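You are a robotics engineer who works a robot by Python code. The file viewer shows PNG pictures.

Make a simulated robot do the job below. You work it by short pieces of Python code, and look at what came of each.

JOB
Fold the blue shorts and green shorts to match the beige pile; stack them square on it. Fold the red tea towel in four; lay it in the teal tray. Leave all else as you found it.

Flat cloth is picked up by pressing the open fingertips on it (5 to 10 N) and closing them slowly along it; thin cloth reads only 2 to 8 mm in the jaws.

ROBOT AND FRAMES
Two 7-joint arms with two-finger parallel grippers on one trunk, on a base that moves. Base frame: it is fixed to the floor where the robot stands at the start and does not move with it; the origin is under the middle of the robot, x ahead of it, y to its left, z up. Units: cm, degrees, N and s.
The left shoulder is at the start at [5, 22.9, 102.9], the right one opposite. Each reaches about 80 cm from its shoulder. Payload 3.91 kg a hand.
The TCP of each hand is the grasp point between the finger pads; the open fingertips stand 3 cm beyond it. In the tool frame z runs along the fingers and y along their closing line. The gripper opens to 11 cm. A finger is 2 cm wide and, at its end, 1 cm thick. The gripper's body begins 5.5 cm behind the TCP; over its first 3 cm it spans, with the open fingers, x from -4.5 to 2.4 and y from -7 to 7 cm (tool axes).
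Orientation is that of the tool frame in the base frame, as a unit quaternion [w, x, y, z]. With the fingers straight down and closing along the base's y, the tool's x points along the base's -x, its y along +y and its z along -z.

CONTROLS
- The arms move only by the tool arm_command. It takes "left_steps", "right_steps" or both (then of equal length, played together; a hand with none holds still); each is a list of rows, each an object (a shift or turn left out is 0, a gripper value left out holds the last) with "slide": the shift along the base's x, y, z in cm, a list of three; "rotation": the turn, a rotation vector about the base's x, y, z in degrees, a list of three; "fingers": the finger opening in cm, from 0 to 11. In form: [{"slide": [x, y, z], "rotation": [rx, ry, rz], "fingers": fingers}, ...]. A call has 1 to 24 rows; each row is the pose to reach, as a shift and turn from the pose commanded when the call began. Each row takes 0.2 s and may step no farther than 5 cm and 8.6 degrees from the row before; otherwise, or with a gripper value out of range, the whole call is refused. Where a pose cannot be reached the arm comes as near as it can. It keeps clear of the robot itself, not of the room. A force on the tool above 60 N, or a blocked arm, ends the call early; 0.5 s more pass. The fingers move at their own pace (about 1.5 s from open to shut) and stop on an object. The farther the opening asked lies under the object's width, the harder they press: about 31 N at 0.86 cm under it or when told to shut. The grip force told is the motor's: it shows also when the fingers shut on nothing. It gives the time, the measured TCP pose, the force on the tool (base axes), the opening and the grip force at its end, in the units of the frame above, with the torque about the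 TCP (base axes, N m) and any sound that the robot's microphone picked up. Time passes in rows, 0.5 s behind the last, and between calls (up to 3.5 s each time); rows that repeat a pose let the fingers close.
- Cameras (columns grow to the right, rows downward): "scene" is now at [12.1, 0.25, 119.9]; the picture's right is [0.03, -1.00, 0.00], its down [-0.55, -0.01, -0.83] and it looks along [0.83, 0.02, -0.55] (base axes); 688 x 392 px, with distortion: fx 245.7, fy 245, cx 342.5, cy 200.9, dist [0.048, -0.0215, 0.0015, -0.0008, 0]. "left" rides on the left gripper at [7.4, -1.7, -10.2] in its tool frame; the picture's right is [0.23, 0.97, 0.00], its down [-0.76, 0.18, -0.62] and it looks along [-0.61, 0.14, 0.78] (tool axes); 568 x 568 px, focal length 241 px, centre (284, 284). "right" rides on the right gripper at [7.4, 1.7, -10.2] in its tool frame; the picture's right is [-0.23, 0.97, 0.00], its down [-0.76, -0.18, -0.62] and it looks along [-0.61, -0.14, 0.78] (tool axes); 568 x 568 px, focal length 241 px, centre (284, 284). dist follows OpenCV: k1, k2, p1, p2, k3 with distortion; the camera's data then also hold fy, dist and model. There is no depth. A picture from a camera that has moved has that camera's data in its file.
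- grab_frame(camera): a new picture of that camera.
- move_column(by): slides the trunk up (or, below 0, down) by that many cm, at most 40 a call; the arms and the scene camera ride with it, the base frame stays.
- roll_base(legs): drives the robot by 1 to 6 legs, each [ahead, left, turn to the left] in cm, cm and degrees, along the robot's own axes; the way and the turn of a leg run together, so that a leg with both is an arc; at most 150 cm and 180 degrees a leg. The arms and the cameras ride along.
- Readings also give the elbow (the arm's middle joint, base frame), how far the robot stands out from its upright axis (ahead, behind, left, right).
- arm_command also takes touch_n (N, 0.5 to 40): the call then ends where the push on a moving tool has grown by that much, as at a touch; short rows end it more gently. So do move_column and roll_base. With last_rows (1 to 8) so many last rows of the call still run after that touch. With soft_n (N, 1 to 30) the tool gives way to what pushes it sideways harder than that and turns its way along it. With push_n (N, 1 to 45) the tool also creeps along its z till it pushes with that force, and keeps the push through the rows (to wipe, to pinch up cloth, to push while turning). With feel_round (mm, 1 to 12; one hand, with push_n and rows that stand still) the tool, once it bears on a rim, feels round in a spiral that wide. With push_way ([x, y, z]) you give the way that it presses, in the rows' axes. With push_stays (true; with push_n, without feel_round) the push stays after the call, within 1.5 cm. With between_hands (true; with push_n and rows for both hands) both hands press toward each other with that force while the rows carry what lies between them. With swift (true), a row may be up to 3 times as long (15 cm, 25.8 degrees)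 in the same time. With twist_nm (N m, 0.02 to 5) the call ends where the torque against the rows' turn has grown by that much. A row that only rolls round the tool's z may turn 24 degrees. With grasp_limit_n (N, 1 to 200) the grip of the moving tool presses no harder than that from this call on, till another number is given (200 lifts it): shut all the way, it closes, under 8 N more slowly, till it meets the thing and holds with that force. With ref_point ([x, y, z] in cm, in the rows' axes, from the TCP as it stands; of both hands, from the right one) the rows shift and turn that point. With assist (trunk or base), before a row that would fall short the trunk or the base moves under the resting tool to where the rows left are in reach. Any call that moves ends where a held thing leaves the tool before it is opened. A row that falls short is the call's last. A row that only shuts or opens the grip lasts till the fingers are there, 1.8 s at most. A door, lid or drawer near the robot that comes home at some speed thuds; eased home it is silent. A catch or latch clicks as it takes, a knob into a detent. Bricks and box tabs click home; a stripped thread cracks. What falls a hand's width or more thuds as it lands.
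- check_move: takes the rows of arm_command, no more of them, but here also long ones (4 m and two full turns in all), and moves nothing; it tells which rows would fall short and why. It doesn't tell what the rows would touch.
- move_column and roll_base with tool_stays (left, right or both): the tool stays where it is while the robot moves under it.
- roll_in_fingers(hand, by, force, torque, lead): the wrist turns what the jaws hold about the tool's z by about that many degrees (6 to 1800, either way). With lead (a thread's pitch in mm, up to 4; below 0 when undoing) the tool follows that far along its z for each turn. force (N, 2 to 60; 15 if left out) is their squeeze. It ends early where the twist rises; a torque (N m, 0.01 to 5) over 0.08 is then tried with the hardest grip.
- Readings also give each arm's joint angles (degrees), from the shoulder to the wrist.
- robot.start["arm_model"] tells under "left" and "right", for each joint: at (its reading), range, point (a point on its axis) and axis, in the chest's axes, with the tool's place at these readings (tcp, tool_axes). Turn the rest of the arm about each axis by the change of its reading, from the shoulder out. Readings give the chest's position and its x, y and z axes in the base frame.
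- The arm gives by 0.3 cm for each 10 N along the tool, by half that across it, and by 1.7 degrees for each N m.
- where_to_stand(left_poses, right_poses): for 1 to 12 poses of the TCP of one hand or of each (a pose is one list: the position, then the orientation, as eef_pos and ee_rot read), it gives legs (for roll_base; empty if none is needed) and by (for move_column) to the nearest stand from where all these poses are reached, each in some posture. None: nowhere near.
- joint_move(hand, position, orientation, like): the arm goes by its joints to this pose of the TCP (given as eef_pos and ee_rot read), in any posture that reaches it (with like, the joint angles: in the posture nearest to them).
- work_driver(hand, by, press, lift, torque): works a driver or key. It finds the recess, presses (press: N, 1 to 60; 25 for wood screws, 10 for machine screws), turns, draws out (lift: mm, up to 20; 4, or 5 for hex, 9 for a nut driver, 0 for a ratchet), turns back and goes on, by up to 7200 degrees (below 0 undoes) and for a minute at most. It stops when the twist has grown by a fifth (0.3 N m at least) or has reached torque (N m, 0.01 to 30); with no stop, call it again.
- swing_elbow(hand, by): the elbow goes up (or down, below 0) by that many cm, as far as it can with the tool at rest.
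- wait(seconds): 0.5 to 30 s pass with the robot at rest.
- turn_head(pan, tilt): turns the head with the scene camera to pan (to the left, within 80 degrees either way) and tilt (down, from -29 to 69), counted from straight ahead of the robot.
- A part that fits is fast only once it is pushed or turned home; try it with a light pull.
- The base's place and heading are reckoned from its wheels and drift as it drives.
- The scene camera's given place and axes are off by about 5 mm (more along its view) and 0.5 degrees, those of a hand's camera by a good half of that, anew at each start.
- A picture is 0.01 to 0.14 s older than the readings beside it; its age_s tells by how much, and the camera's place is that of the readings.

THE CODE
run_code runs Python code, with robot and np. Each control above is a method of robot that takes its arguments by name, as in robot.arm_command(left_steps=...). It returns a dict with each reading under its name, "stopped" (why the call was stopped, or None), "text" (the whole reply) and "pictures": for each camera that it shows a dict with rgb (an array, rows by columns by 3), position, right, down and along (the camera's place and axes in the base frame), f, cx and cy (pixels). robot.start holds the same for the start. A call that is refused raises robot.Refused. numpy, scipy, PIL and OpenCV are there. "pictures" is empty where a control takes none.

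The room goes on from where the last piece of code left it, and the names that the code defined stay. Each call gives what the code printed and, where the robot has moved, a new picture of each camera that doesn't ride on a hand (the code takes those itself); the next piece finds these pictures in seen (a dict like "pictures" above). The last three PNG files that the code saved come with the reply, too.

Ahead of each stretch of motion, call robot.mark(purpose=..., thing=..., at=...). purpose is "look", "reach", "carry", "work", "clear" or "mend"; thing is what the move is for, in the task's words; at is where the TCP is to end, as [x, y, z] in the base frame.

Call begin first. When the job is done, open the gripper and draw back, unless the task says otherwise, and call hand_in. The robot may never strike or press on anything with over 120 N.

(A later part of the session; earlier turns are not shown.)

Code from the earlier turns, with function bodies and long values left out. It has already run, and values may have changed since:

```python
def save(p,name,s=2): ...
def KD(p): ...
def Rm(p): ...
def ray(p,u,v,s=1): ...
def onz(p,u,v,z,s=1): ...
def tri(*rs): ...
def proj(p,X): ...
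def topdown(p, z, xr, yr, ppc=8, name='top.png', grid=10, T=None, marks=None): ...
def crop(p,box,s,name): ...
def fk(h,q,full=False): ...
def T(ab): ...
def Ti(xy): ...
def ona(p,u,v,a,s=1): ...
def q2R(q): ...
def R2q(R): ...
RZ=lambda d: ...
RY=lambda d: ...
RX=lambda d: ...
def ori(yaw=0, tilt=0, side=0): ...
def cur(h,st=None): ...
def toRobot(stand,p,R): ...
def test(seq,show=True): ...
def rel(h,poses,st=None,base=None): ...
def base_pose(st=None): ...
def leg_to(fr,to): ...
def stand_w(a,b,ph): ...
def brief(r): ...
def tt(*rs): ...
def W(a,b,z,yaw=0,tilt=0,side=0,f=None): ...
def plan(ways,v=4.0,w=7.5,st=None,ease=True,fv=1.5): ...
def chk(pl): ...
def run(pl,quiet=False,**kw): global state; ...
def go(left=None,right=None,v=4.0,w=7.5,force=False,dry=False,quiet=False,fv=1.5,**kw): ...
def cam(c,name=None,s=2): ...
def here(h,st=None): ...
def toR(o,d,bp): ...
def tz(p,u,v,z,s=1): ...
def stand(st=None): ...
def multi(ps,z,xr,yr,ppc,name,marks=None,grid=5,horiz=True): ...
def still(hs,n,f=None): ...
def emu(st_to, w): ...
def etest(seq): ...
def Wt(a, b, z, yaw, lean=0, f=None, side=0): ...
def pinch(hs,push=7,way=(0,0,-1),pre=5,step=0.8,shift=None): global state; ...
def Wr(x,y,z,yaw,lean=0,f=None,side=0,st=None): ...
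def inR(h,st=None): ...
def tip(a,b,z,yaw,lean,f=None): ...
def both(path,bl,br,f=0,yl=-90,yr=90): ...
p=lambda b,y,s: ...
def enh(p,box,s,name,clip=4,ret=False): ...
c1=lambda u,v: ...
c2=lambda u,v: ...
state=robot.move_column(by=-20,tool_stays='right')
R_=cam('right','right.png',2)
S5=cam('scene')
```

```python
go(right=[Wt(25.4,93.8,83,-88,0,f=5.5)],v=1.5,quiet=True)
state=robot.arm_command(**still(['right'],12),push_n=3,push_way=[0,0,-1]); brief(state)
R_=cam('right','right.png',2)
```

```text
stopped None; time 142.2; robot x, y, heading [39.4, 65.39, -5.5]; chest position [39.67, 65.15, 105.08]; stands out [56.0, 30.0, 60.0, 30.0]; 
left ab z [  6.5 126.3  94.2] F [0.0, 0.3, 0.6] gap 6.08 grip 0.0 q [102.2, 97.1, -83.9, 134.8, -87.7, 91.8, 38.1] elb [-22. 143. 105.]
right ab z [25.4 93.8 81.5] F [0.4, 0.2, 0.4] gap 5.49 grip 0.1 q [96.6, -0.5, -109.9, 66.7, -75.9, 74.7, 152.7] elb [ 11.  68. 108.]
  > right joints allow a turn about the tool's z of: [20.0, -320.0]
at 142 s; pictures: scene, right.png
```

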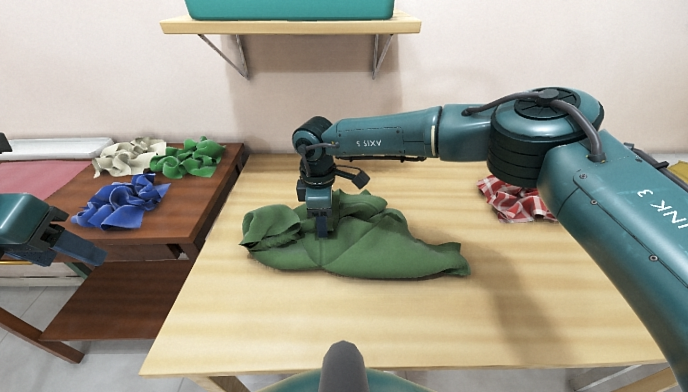

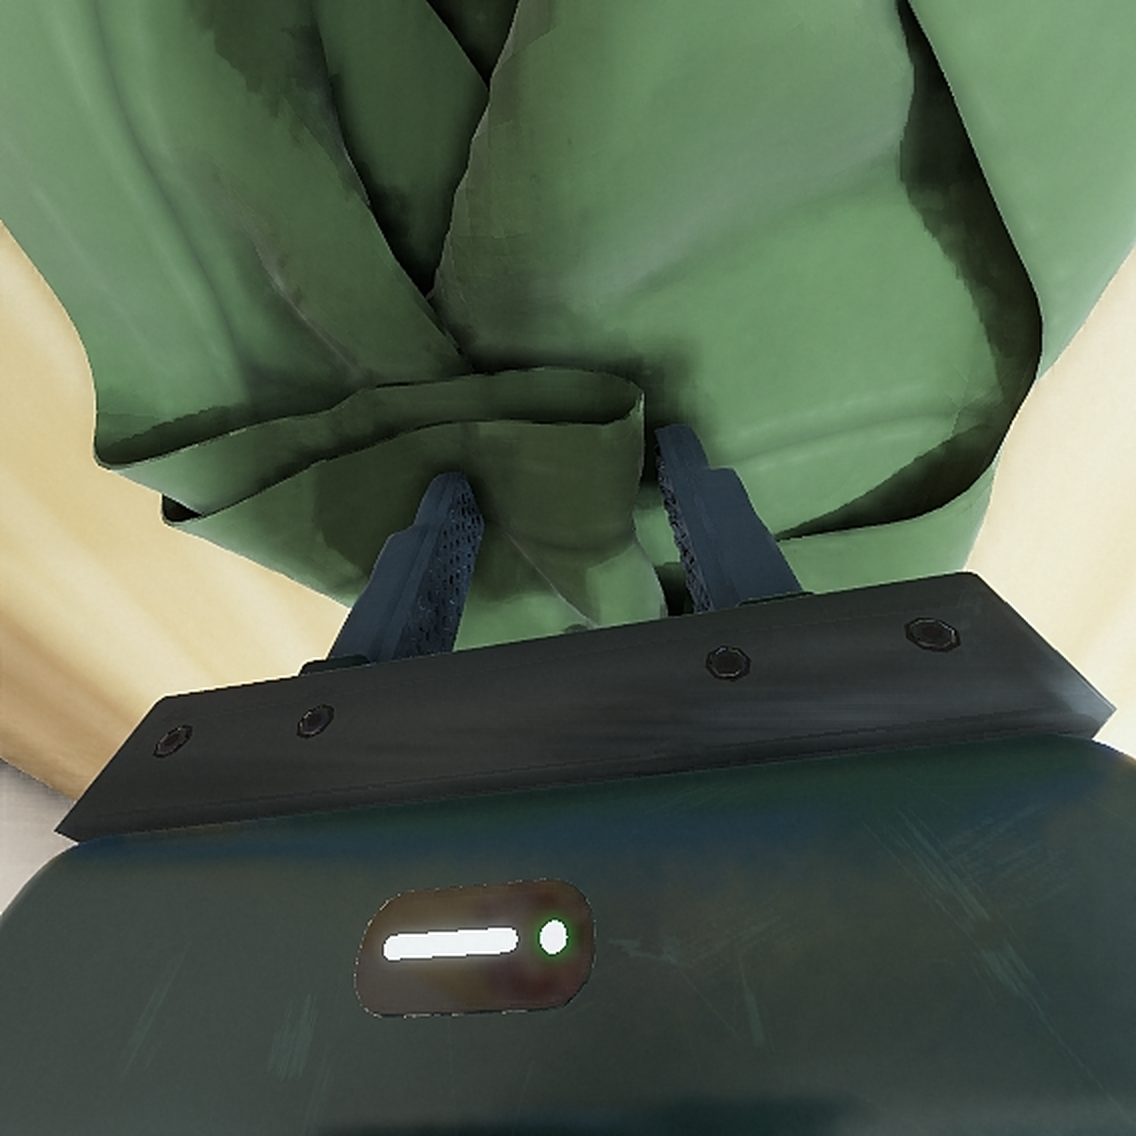

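```python
pinch(['right'],push=2.5,pre=1,step=0.7,shift={'right':(2.4,0)})
R_=cam('right','right.png',2)
```

```text
stopped None; time 144.3; robot x, y, heading [39.4, 65.39, -5.5]; chest position [39.66, 65.16, 105.08]; stands out [58.0, 30.0, 60.0, 30.0]; 
left ab z [  6.5 126.2  94.2] F [0.0, 0.2, 0.6] gap 6.08 grip 0.0 q [102.2, 97.1, -83.9, 134.8, -87.7, 91.8, 38.1] elb [-22. 143. 105.]
right ab z [27.8 93.8 81.3] F [-1.0, 0.8, 2.5] gap 0.74 grip 8.2 q [94.9, -3.0, -109.6, 58.2, -75.3, 76.1, 147.1] elb [ 11.  70. 107.]
  > right joints allow a turn about the tool's z of: [20.0, -320.0]
at 144 s; pictures: scene, right.png
```

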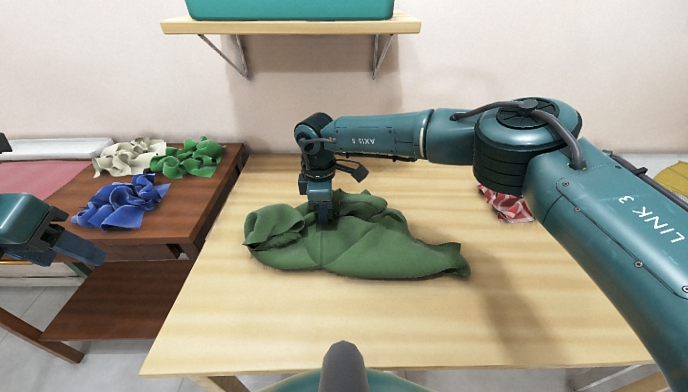

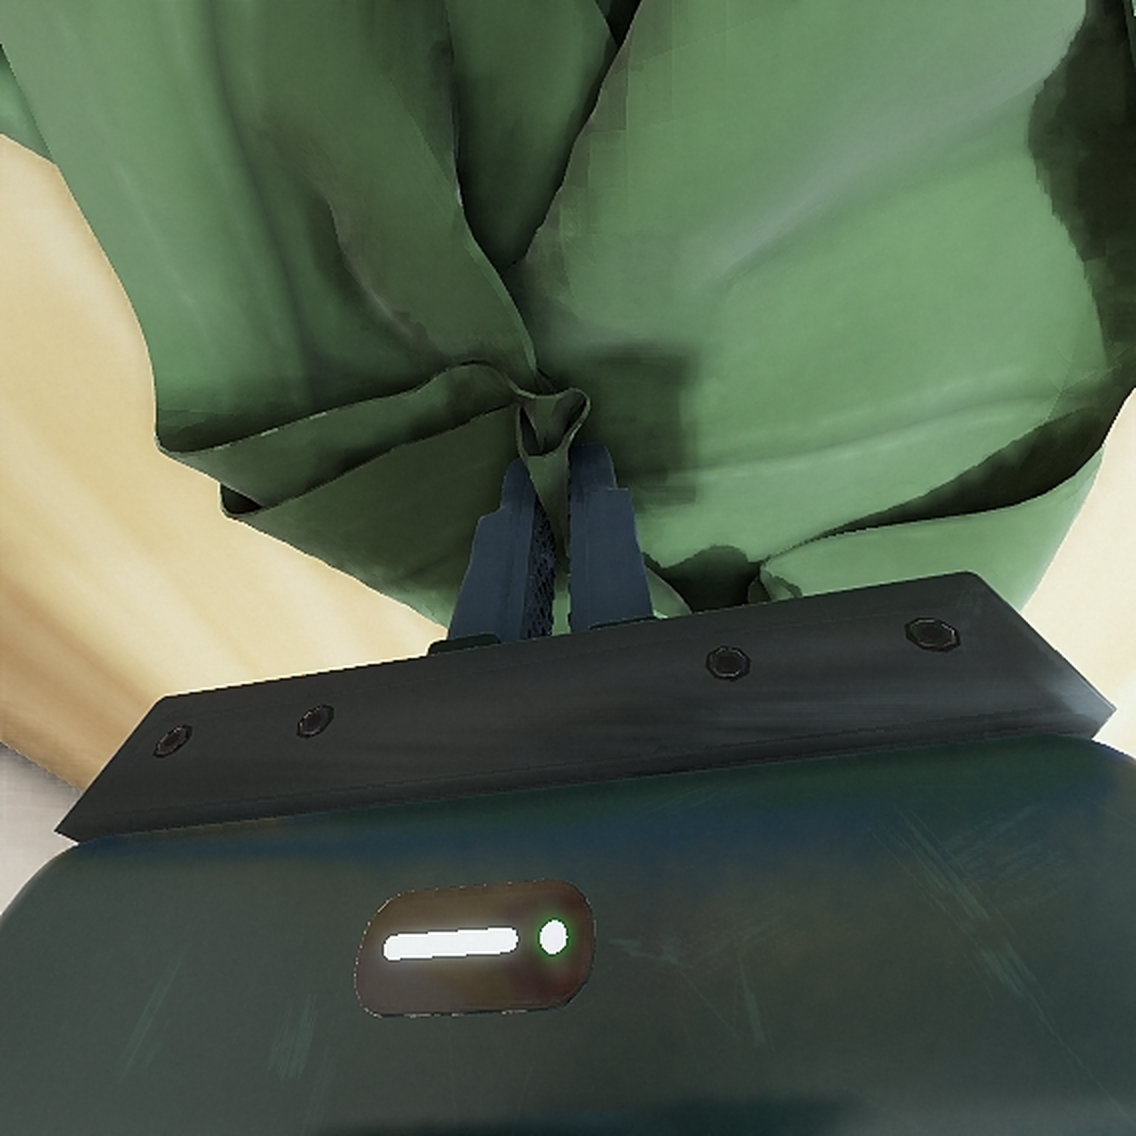

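```python
robot.mark(purpose='work',thing='green shorts',at=[*T([21,66]),98])
go(right=[Wt(27,91.5,89,-75,3,f=0),Wt(24,79,96,-35,12,f=0),Wt(21,67,98,0,22,f=0)],left=[Wt(8,123,95,0,15,f=5),Wt(14,116,96,0,20,f=5),Wt(20,108,97,0,25,f=5)],v=2.8)
S5=cam('scene'); enh(S5,(230,100,520,300),4.5,'c1.png',2); R_=cam('right','right.png',1.6); L=cam('left','left.png',1.6)
```

```text
stopped None; time 147.9; robot x, y, heading [39.4, 65.4, -5.5]; chest position [39.69, 65.16, 105.01]; stands out [51.0, 30.0, 52.0, 54.0]; 
left ab z [ 20.1 108.   97. ] F [0.0, 0.4, 0.5] gap 5.18 grip 0.1 q [101.4, 51.6, -84.8, 120.4, -99.8, 89.4, 68.2] elb [ -0. 135. 109.]
right ab z [21.  66.9 97.9] F [0.8, 0.9, -1.1] gap 0.62 grip 4.8 q [118.8, 55.4, -103.6, 117.0, -90.1, 81.5, 61.9] elb [ -2.  42. 114.]
  > left joints allow a turn about the tool's z of: [240.0, -100.0]
  > right joints allow a turn about the tool's z of: [110.0, -230.0]
at 148 s; pictures: scene, c1.png, right.png, left.png
```

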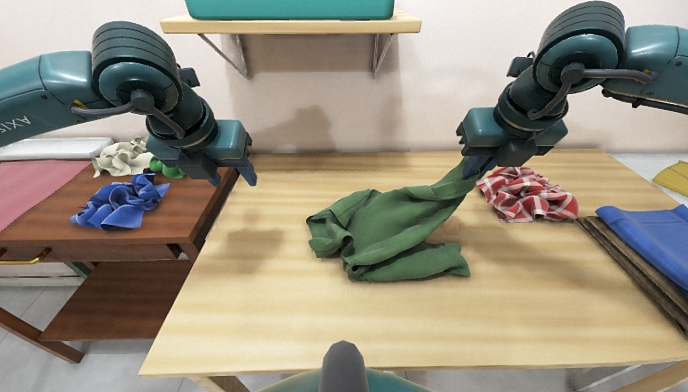

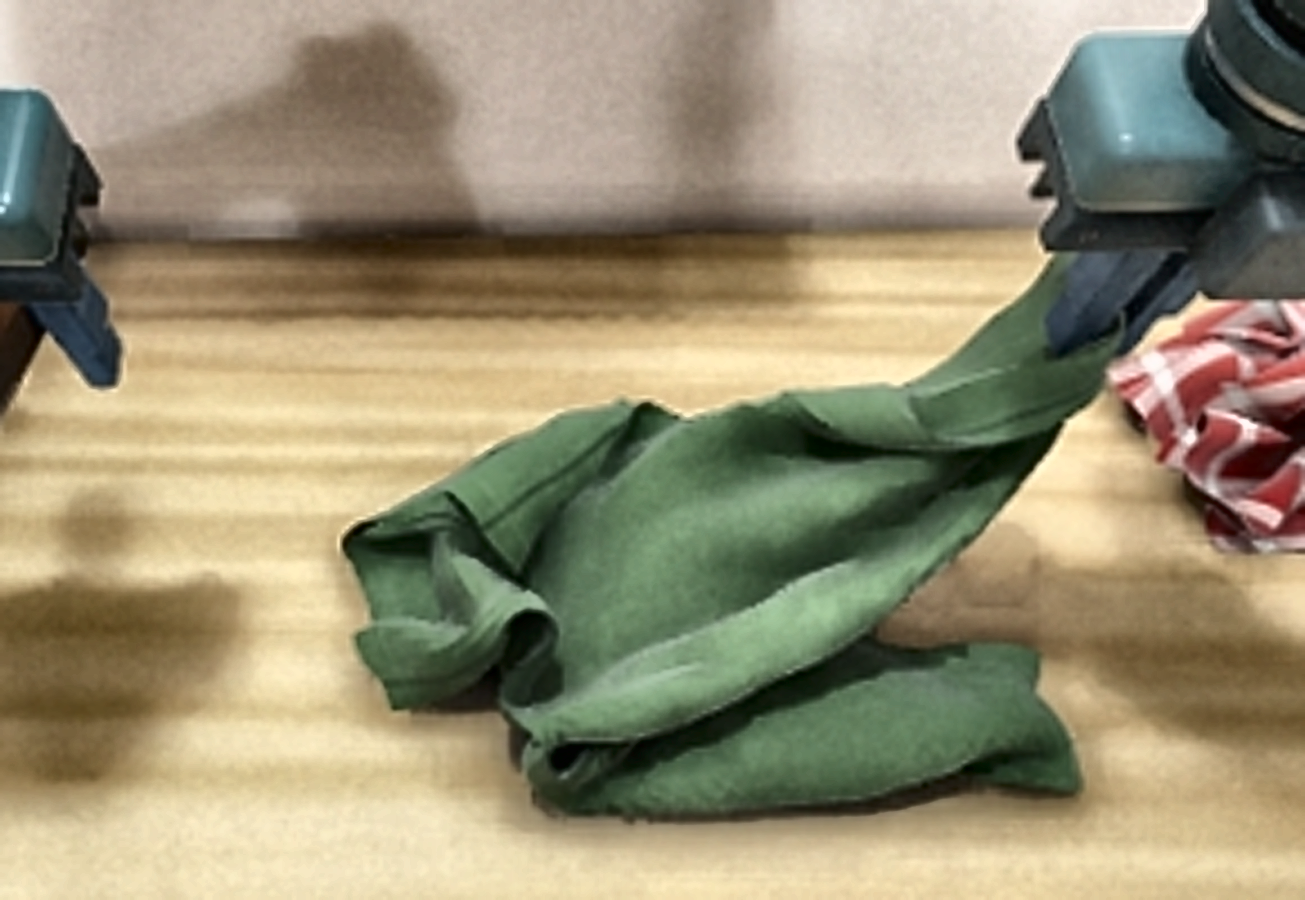

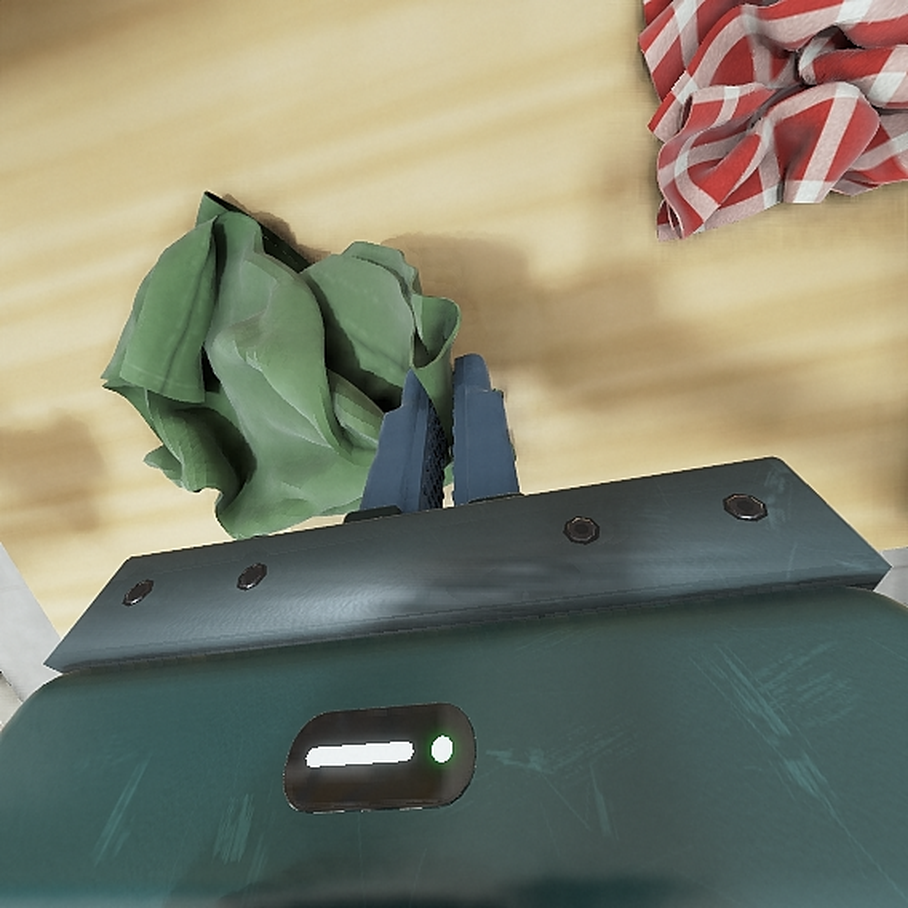

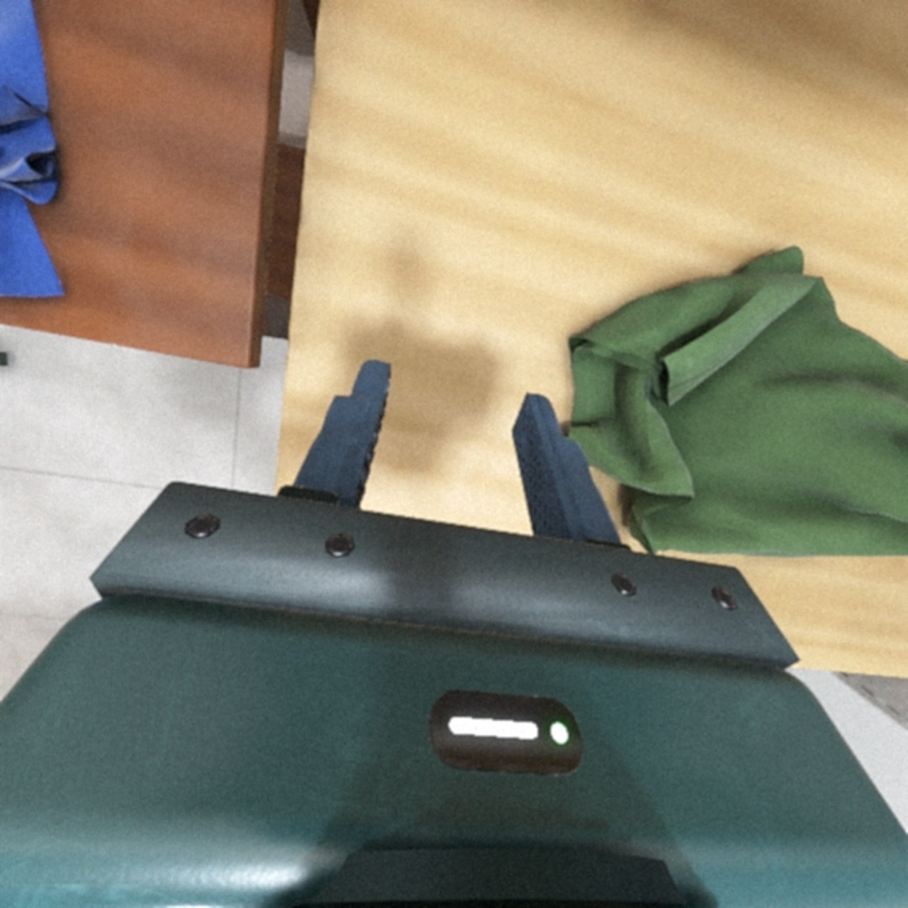

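```python
enh(R_,(50,100,310,345),4.5,'c1.png',3); enh(L,(340,130,568,360),4.5,'c2.png',3)
multi([S5,L,R_],79,(8,46),(62,104),12,'top.png',[here('right')],2)
```

```text
at 148 s; pictures: c1.png, c2.png, top.png
```

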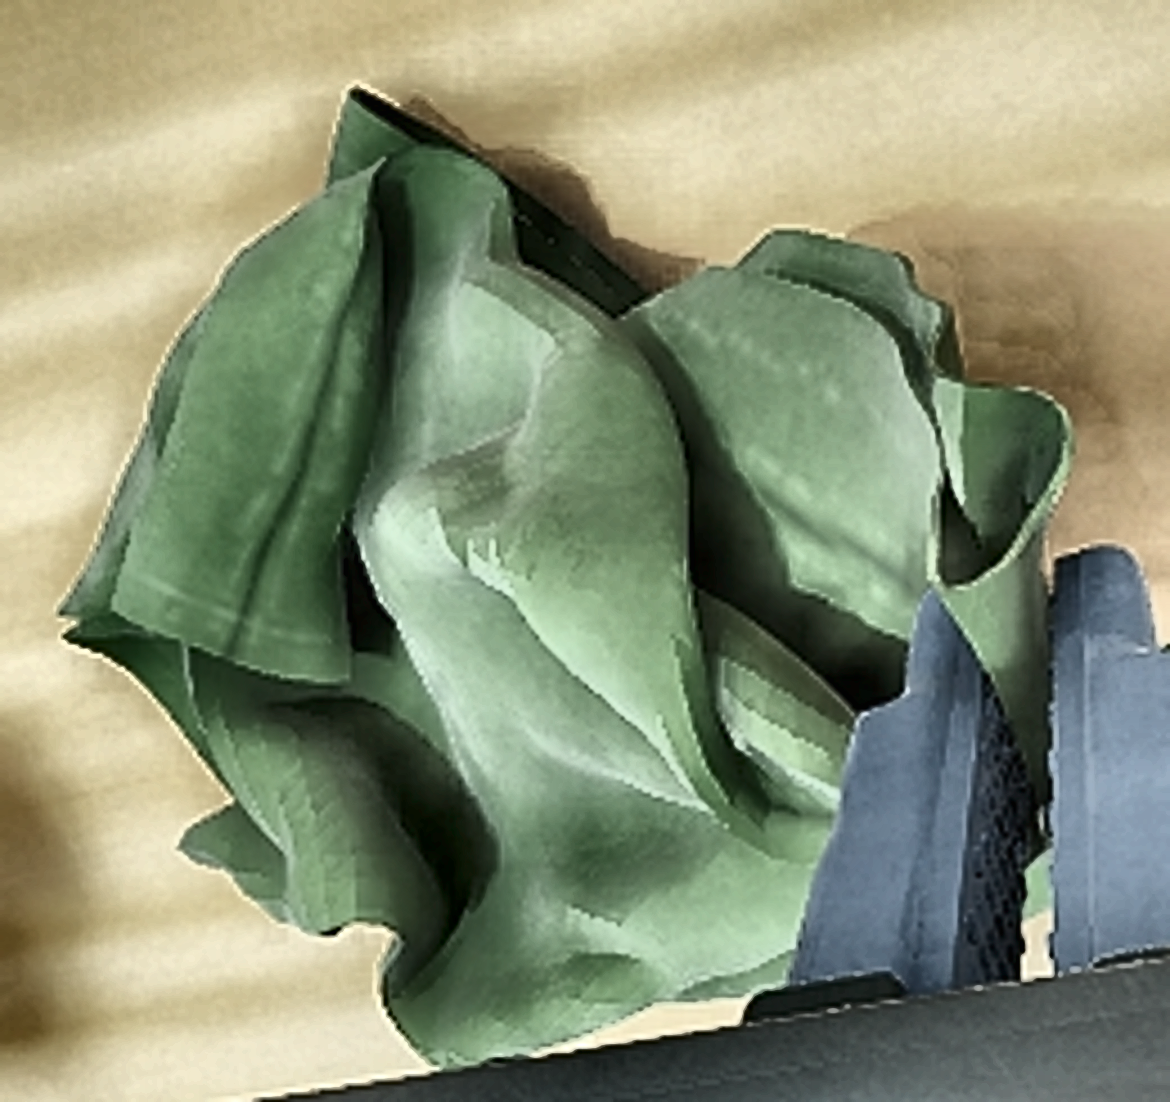

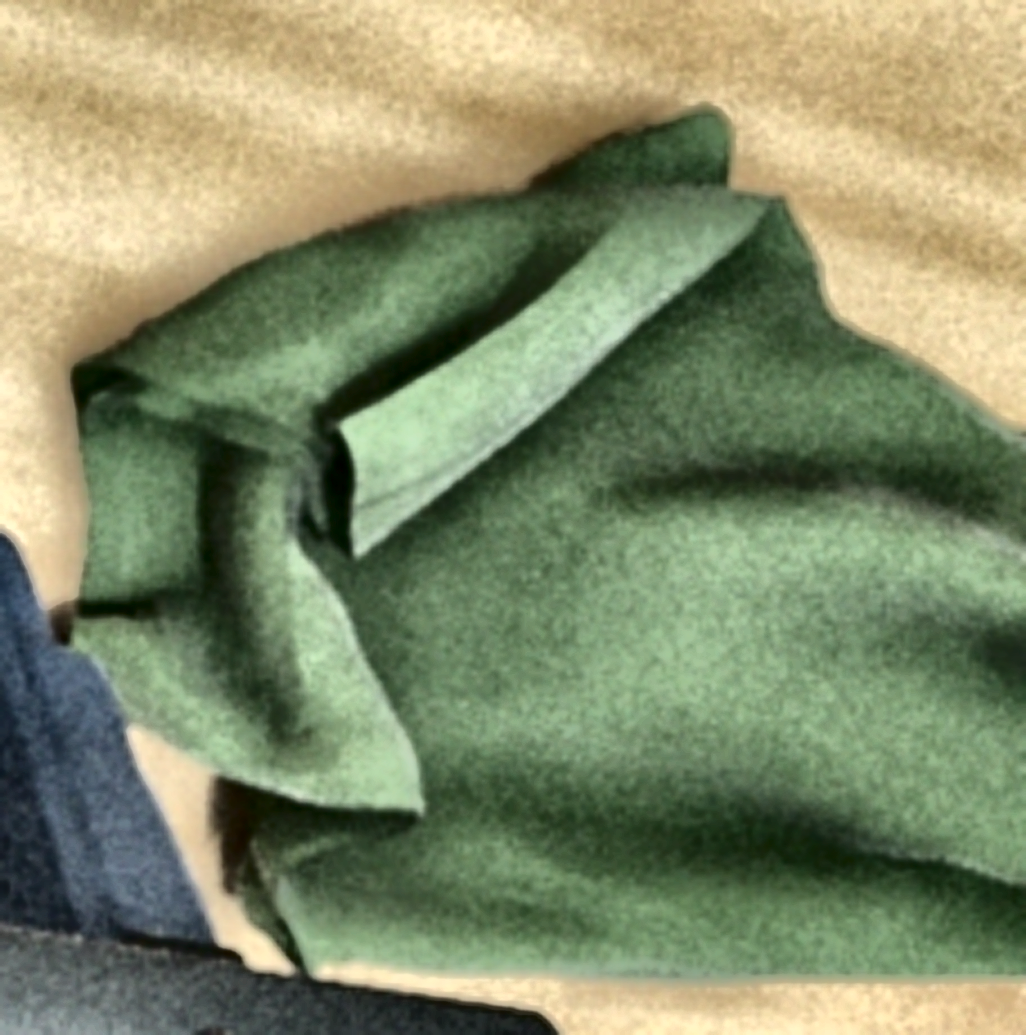

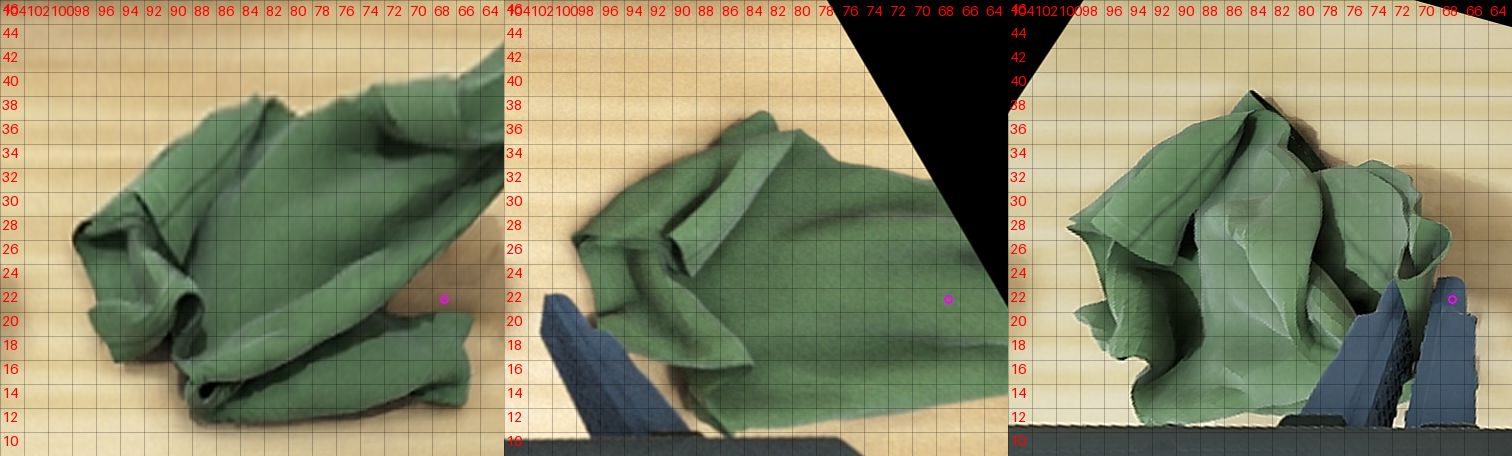

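```python
go(right=[Wt(17,67,110,0,32,f=0)],v=2.5,grasp_limit_n=25)
S5=cam('scene'); R_=cam('right'); L=cam('left')
enh(S5,(250,60,520,300),4.5,'c1.png',2); enh(L,(340,130,568,360),4.5,'c2.png',3); enh(R_,(60,120,340,360),4,'c3.png',3)
```

```text
stopped None; time 149.8; robot x, y, heading [39.4, 65.39, -5.5]; chest position [39.68, 65.15, 104.98]; stands out [50.0, 30.0, 52.0, 54.0]; 
left ab z [ 20.1 108.   97. ] F [-0.2, 0.4, 0.5] gap 5.18 grip 0.1 q [101.4, 51.6, -84.7, 120.4, -99.8, 89.4, 68.2] elb [ -0. 135. 109.]
right ab z [ 17.   67.  109.9] F [0.8, 0.8, -1.8] gap 0.5 grip 26.5 q [132.3, 57.3, -94.6, 120.1, -83.3, 90.8, 63.3] elb [ -6.  41. 117.]
  > right joints allow a turn about the tool's z of: [110.0, -230.0]
at 150 s; pictures: scene, c1.png, c2.png, c3.png
```

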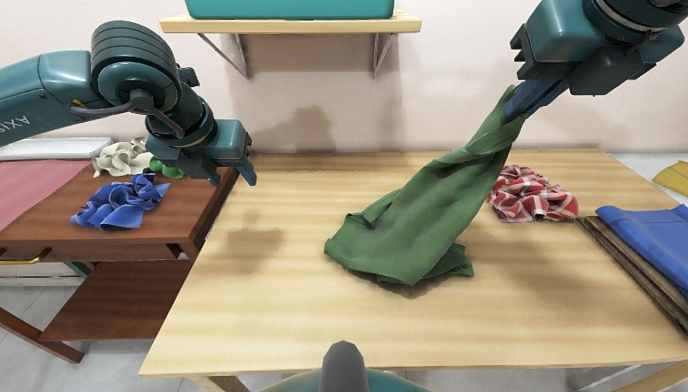

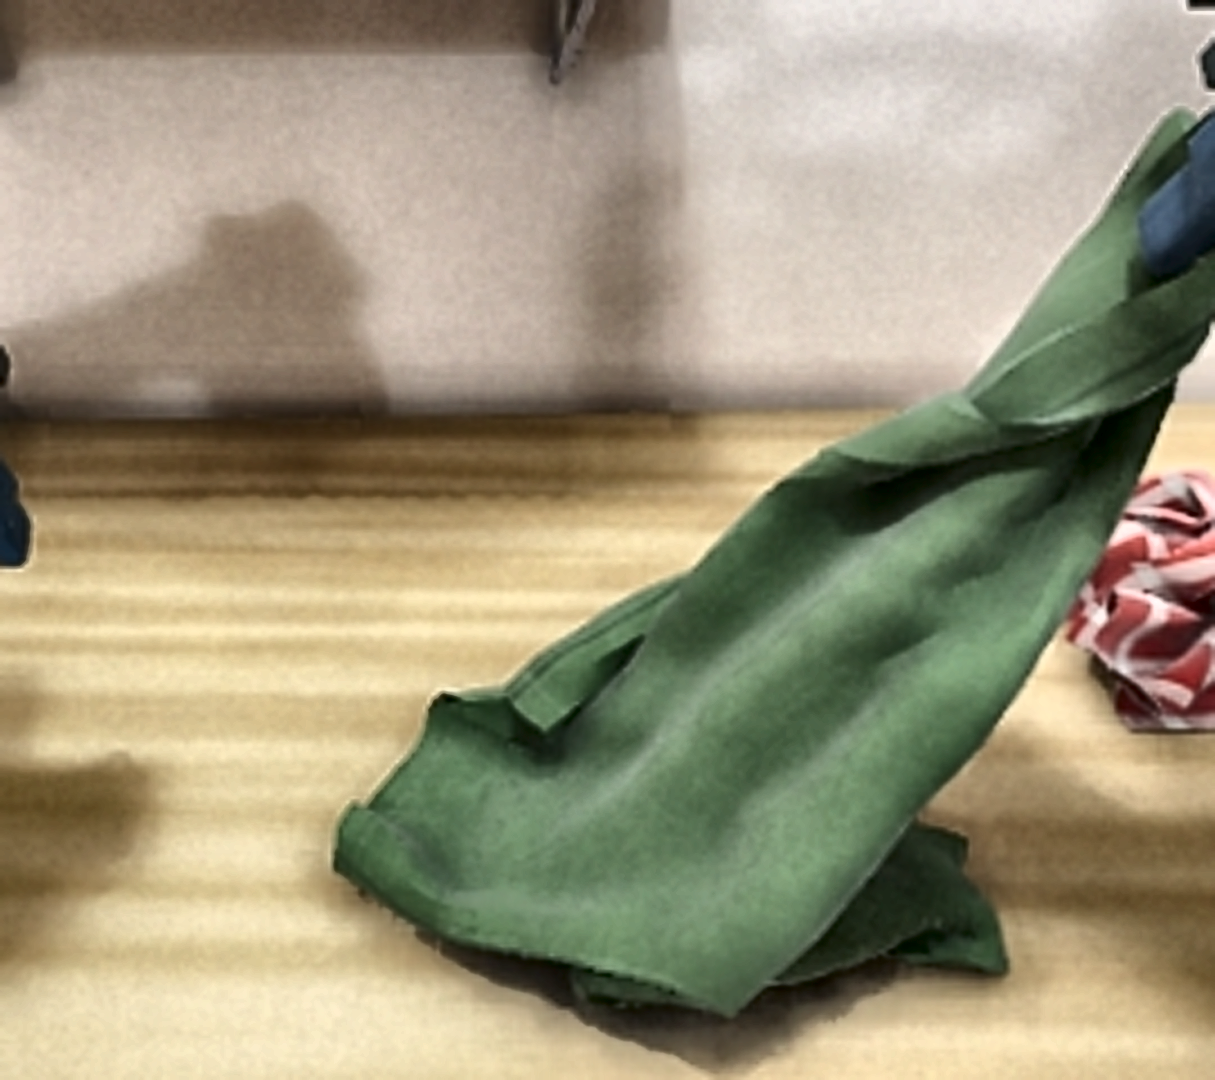

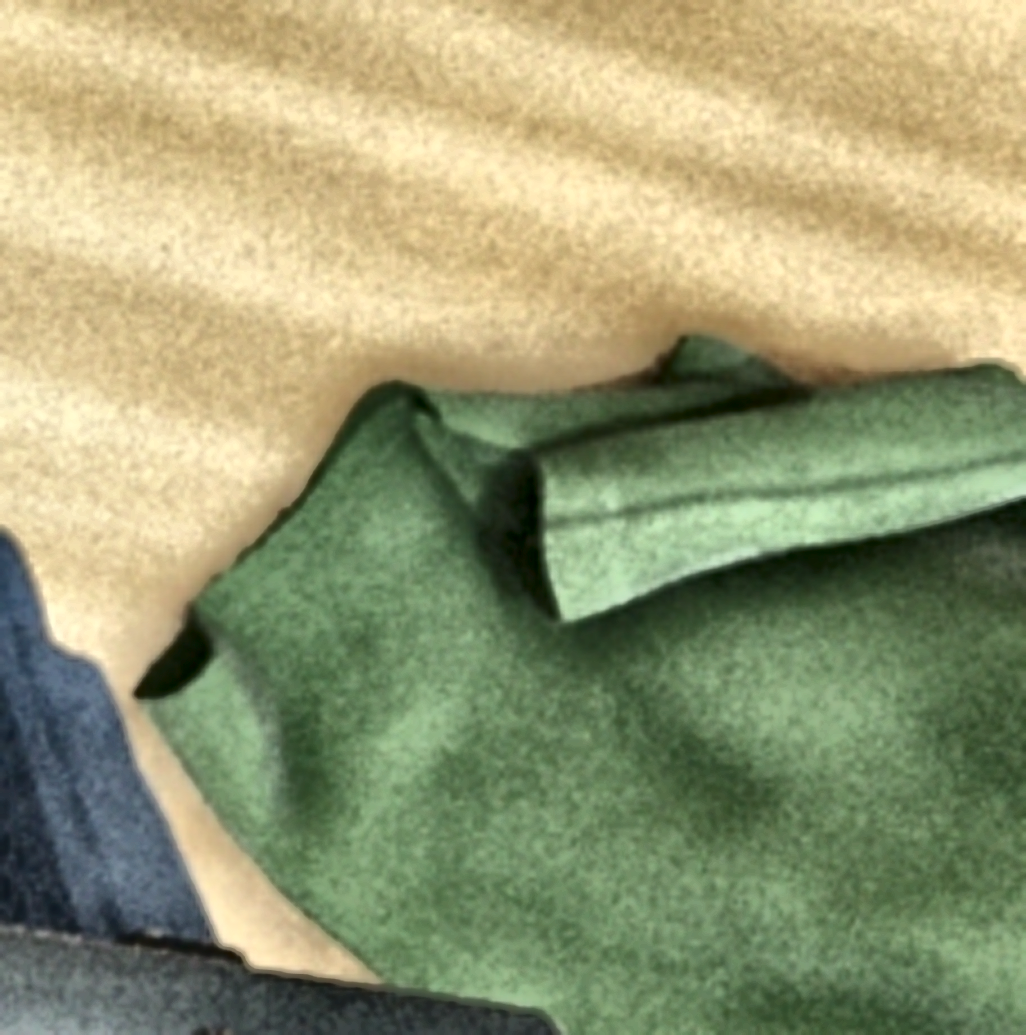

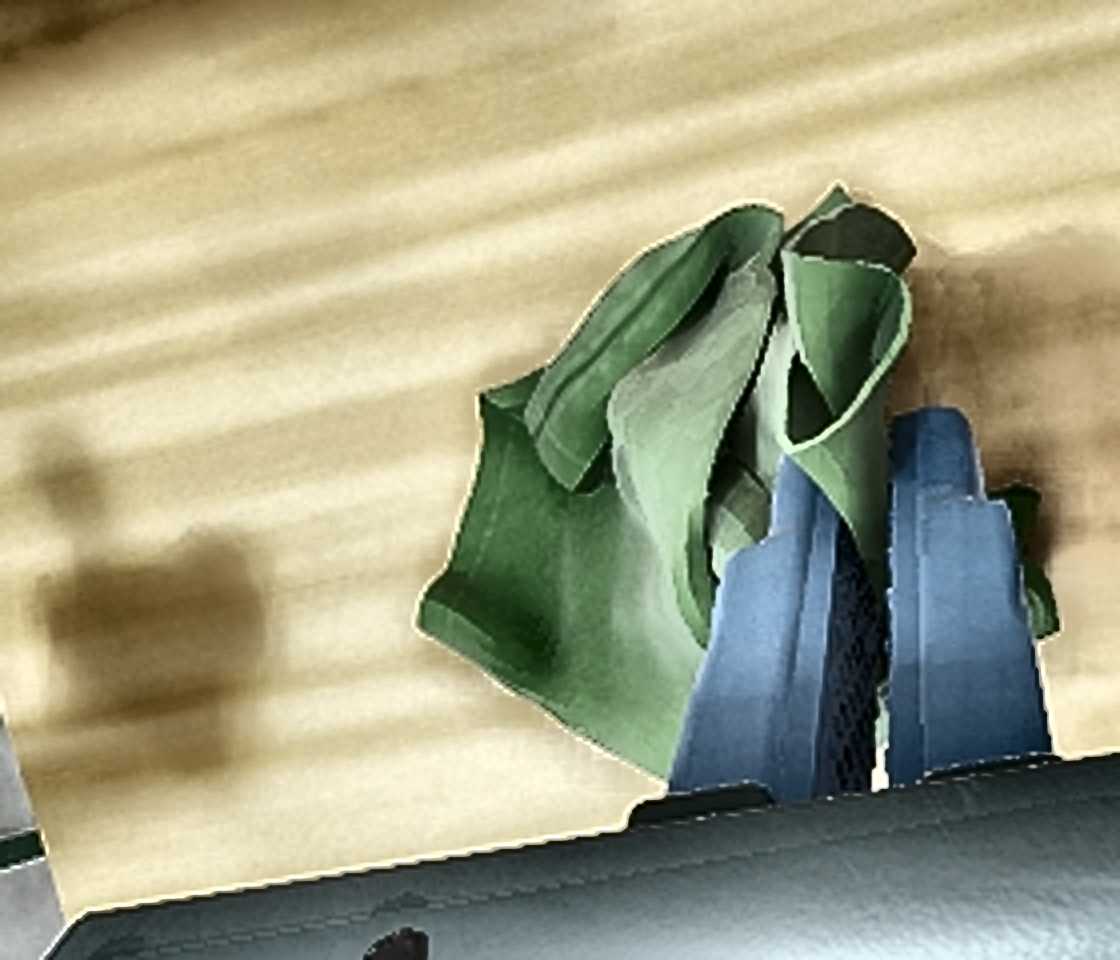

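```python
def handcam(h,w):
    pos,Rt=w[0],w[1]; s=-1 if h=='left' else 1
    return dict(position=pos+Rt.apply([7.4,1.7*s,-10.2]),right=Rt.apply([-0.23*s,0.97,0]),down=Rt.apply([-0.76,-0.18*s,-0.62]),along=Rt.apply([-0.61,-0.14*s,0.78]),f=240.6,cx=284,cy=284)
c=handcam('left',W(-10,92.1,91,5))
for n,uv in dict(leg1=(35,552),leg2=(15,622),rack=(130,700),rack2=(165,655),white=(990,603),white2=(895,680),edge=(400,620)).items(): print(n,tz(c,*uv,0,2))
c=handcam('left',W(6.8,55.3,82.4,0,0,25))
for n,uv in dict(leg1=(180,435),leg2=(172,475),leg3=(250,490)).items(): print(n,tz(c,*uv,0,1.6))
```

```text
leg1 [-118.7  203.7]
leg2 [-150.6  218. ]
rack [-182.4  194.3]
rack2 [-152.9  178.7]
white [-54.2 -48.5]
white2 [-91.  -47.4]
edge [-114.   110.4]
leg1 [-122.   210.4]
leg2 [-157.9  226.1]
leg3 [-132.9  168.3]
at 150 s; pictures: none, as the robot has not moved
```

```python
robot.mark(purpose='work',thing='green shorts',at=[*T([-10,80]),135])
go(right=[W(18,74,124,45,38,f=0),W(21,82,135,88,45,f=0)],left=[W(16,114,99,-35,35,f=7),W(15,112,100,-60,55,f=8)],v=3)
state=robot.roll_base(legs=[leg_to(base_pose(),stand_w(-59,85,0))]); 
state=robot.turn_head(pan=0,tilt=25); brief(state); print(stand())
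S5=cam('scene','scene.png',2); L=cam('left','left.png',1.6); R_=cam('right','right.png',1.6)
```

```text
stopped None; time 153.3; robot x, y, heading [39.4, 65.39, -5.5]; chest position [39.69, 65.15, 105.06]; stands out [51.0, 30.0, 60.0, 36.0]; 
left ab z [ 15. 112. 100.] F [0.3, 0.4, 0.9] gap 8.06 grip 0.1 q [89.5, 86.9, -77.3, 126.1, -60.1, 48.8, -28.0] elb [-17. 143. 105.]
right ab z [ 21.  82. 135.] F [0.3, 0.1, -3.4] gap 0.5 grip 26.5 q [131.1, 14.5, -69.6, 36.1, -49.0, 106.7, -34.5] elb [  3.  60. 126.]
  > left joints allow a turn about the tool's z of: [140.0, -200.0]
  > right joints allow a turn about the tool's z of: [220.0, -140.0]
stopped None; time 157.1; robot x, y, heading [5.94, 65.0, -5.0]; chest position [5.92, 64.55, 105.06]; stands out [51.0, 30.0, 60.0, 36.0]; 
left ab z [-18.6 108.  100. ] F [0.4, 0.4, 0.8] gap 8.06 grip 0.1 q [89.5, 87.0, -77.3, 126.1, -60.1, 48.8, -28.0] elb [-51. 138. 106.]
right ab z [-12.5  78.  135. ] F [0.5, 0.2, -3.3] gap 0.5 grip 26.2 q [130.9, 15.0, -69.4, 36.9, -48.8, 106.1, -34.0] elb [-30.  56. 126.]
[-58.47088018  85.05406381   1.        ]
at 159 s; pictures: scene, scene.png, left.png, right.png
```

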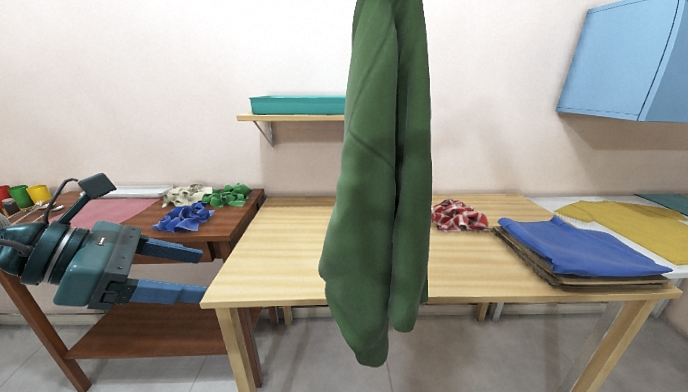

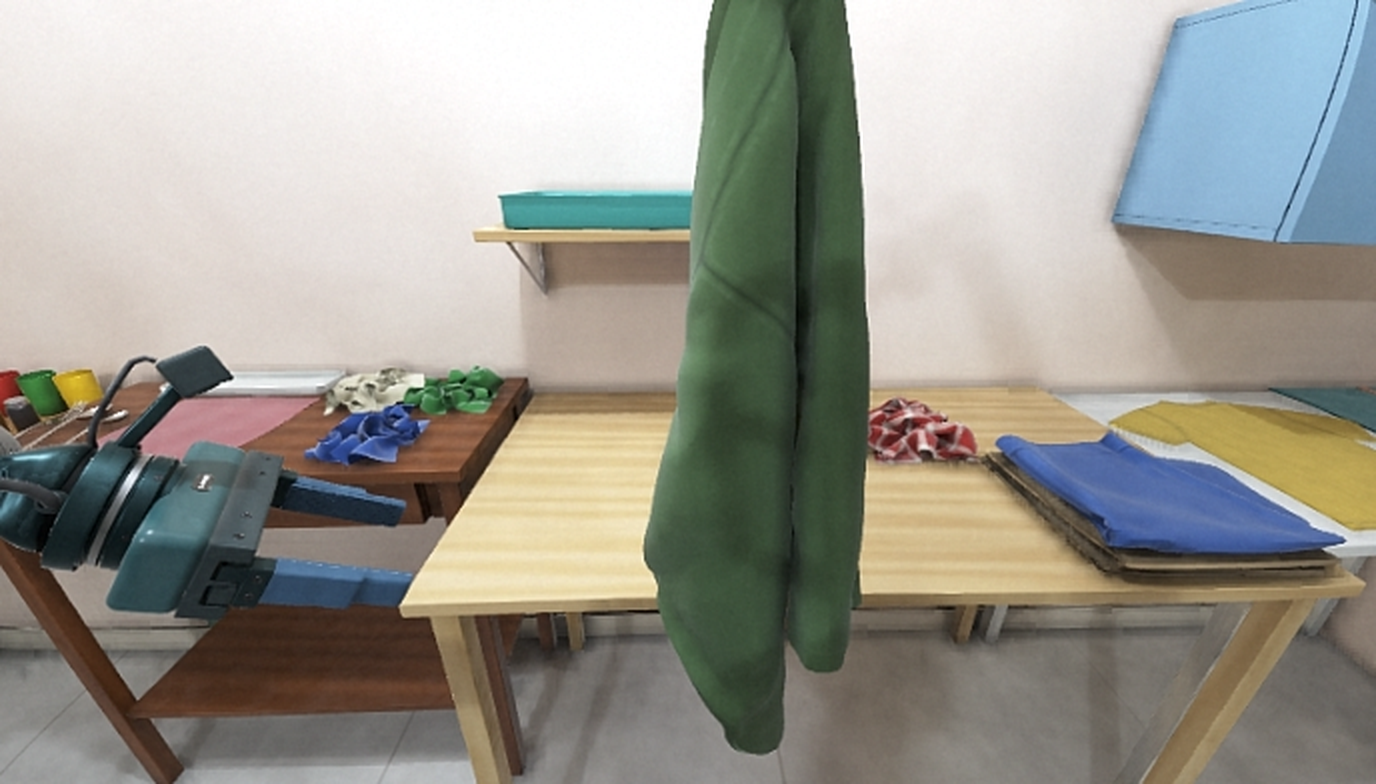

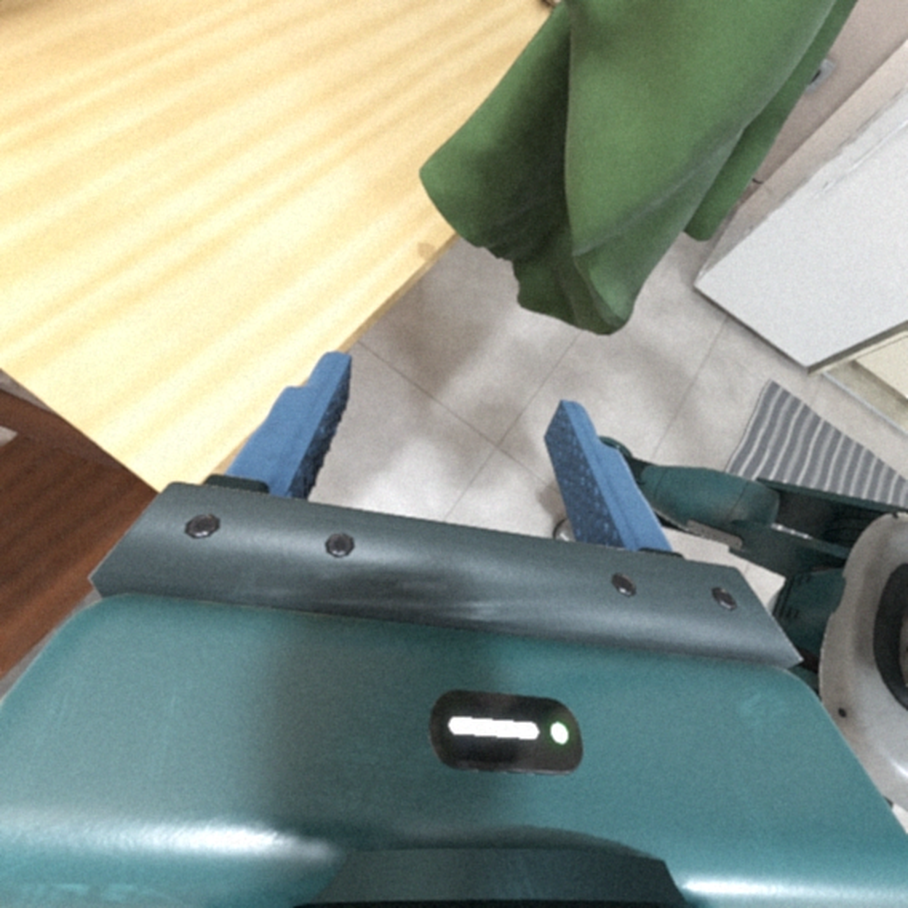

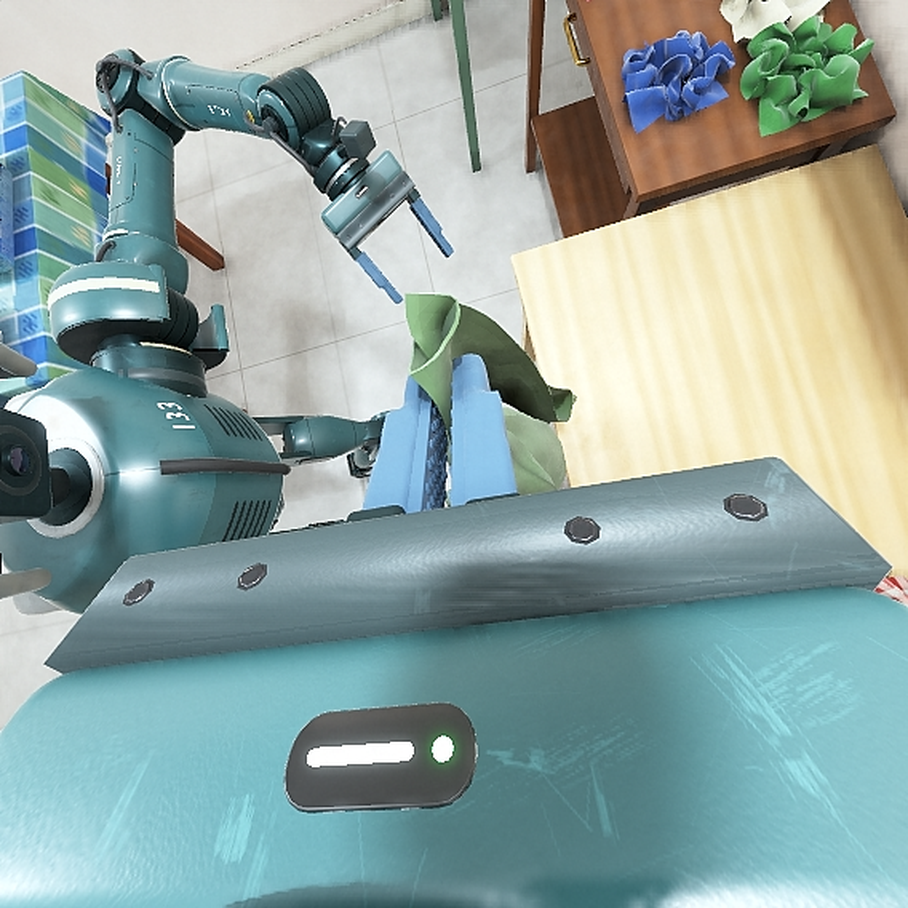

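```python
print(tt(ray(R_,572,398,1.6),ray(L,421,174,1.6)),tt(ray(R_,565,420,1.6),ray(L,421,174,1.6)))
print('left bulge',tt(ray(S5,645,555,2),ray(L,575,255,1.6)),'bottom',tt(ray(S5,755,752,2),ray(L,610,332,1.6)))
for z in(100,97,94,90,85): print(z,tz(R_,572,400,z,1.6),proj(L,onz(R_,572,400,z,1.6))*1.6)
enh(R_,(240,165,380,320),7,'c1.png',3); enh(L,(240,0,540,230),4,'c2.png',3)
```

```text
(array([-0.9, 87.9, 88.2]), [1.2, 1.2]) (array([-1.1, 85.8, 86.3]), [0.21, 0.21])
left bulge (array([-15.5,  89.3,  93.9]), [1.58, 1.58]) bottom (array([-22.1,  80.1,  80.8]), [0.92, 0.92])
100 [-2.  85.7] [[465.3438488 -61.9104802]]
97 [-1.5 86.3] [[441.49730403  12.87476943]]
94 [-0.9 86.9] [[422.58324894  72.19121741]]
90 [-0.2 87.7] [[402.71272059 134.50726521]]
85 [ 0.7 88.8] [[383.75611918 193.95714284]]
at 159 s; pictures: c1.png, c2.png
```

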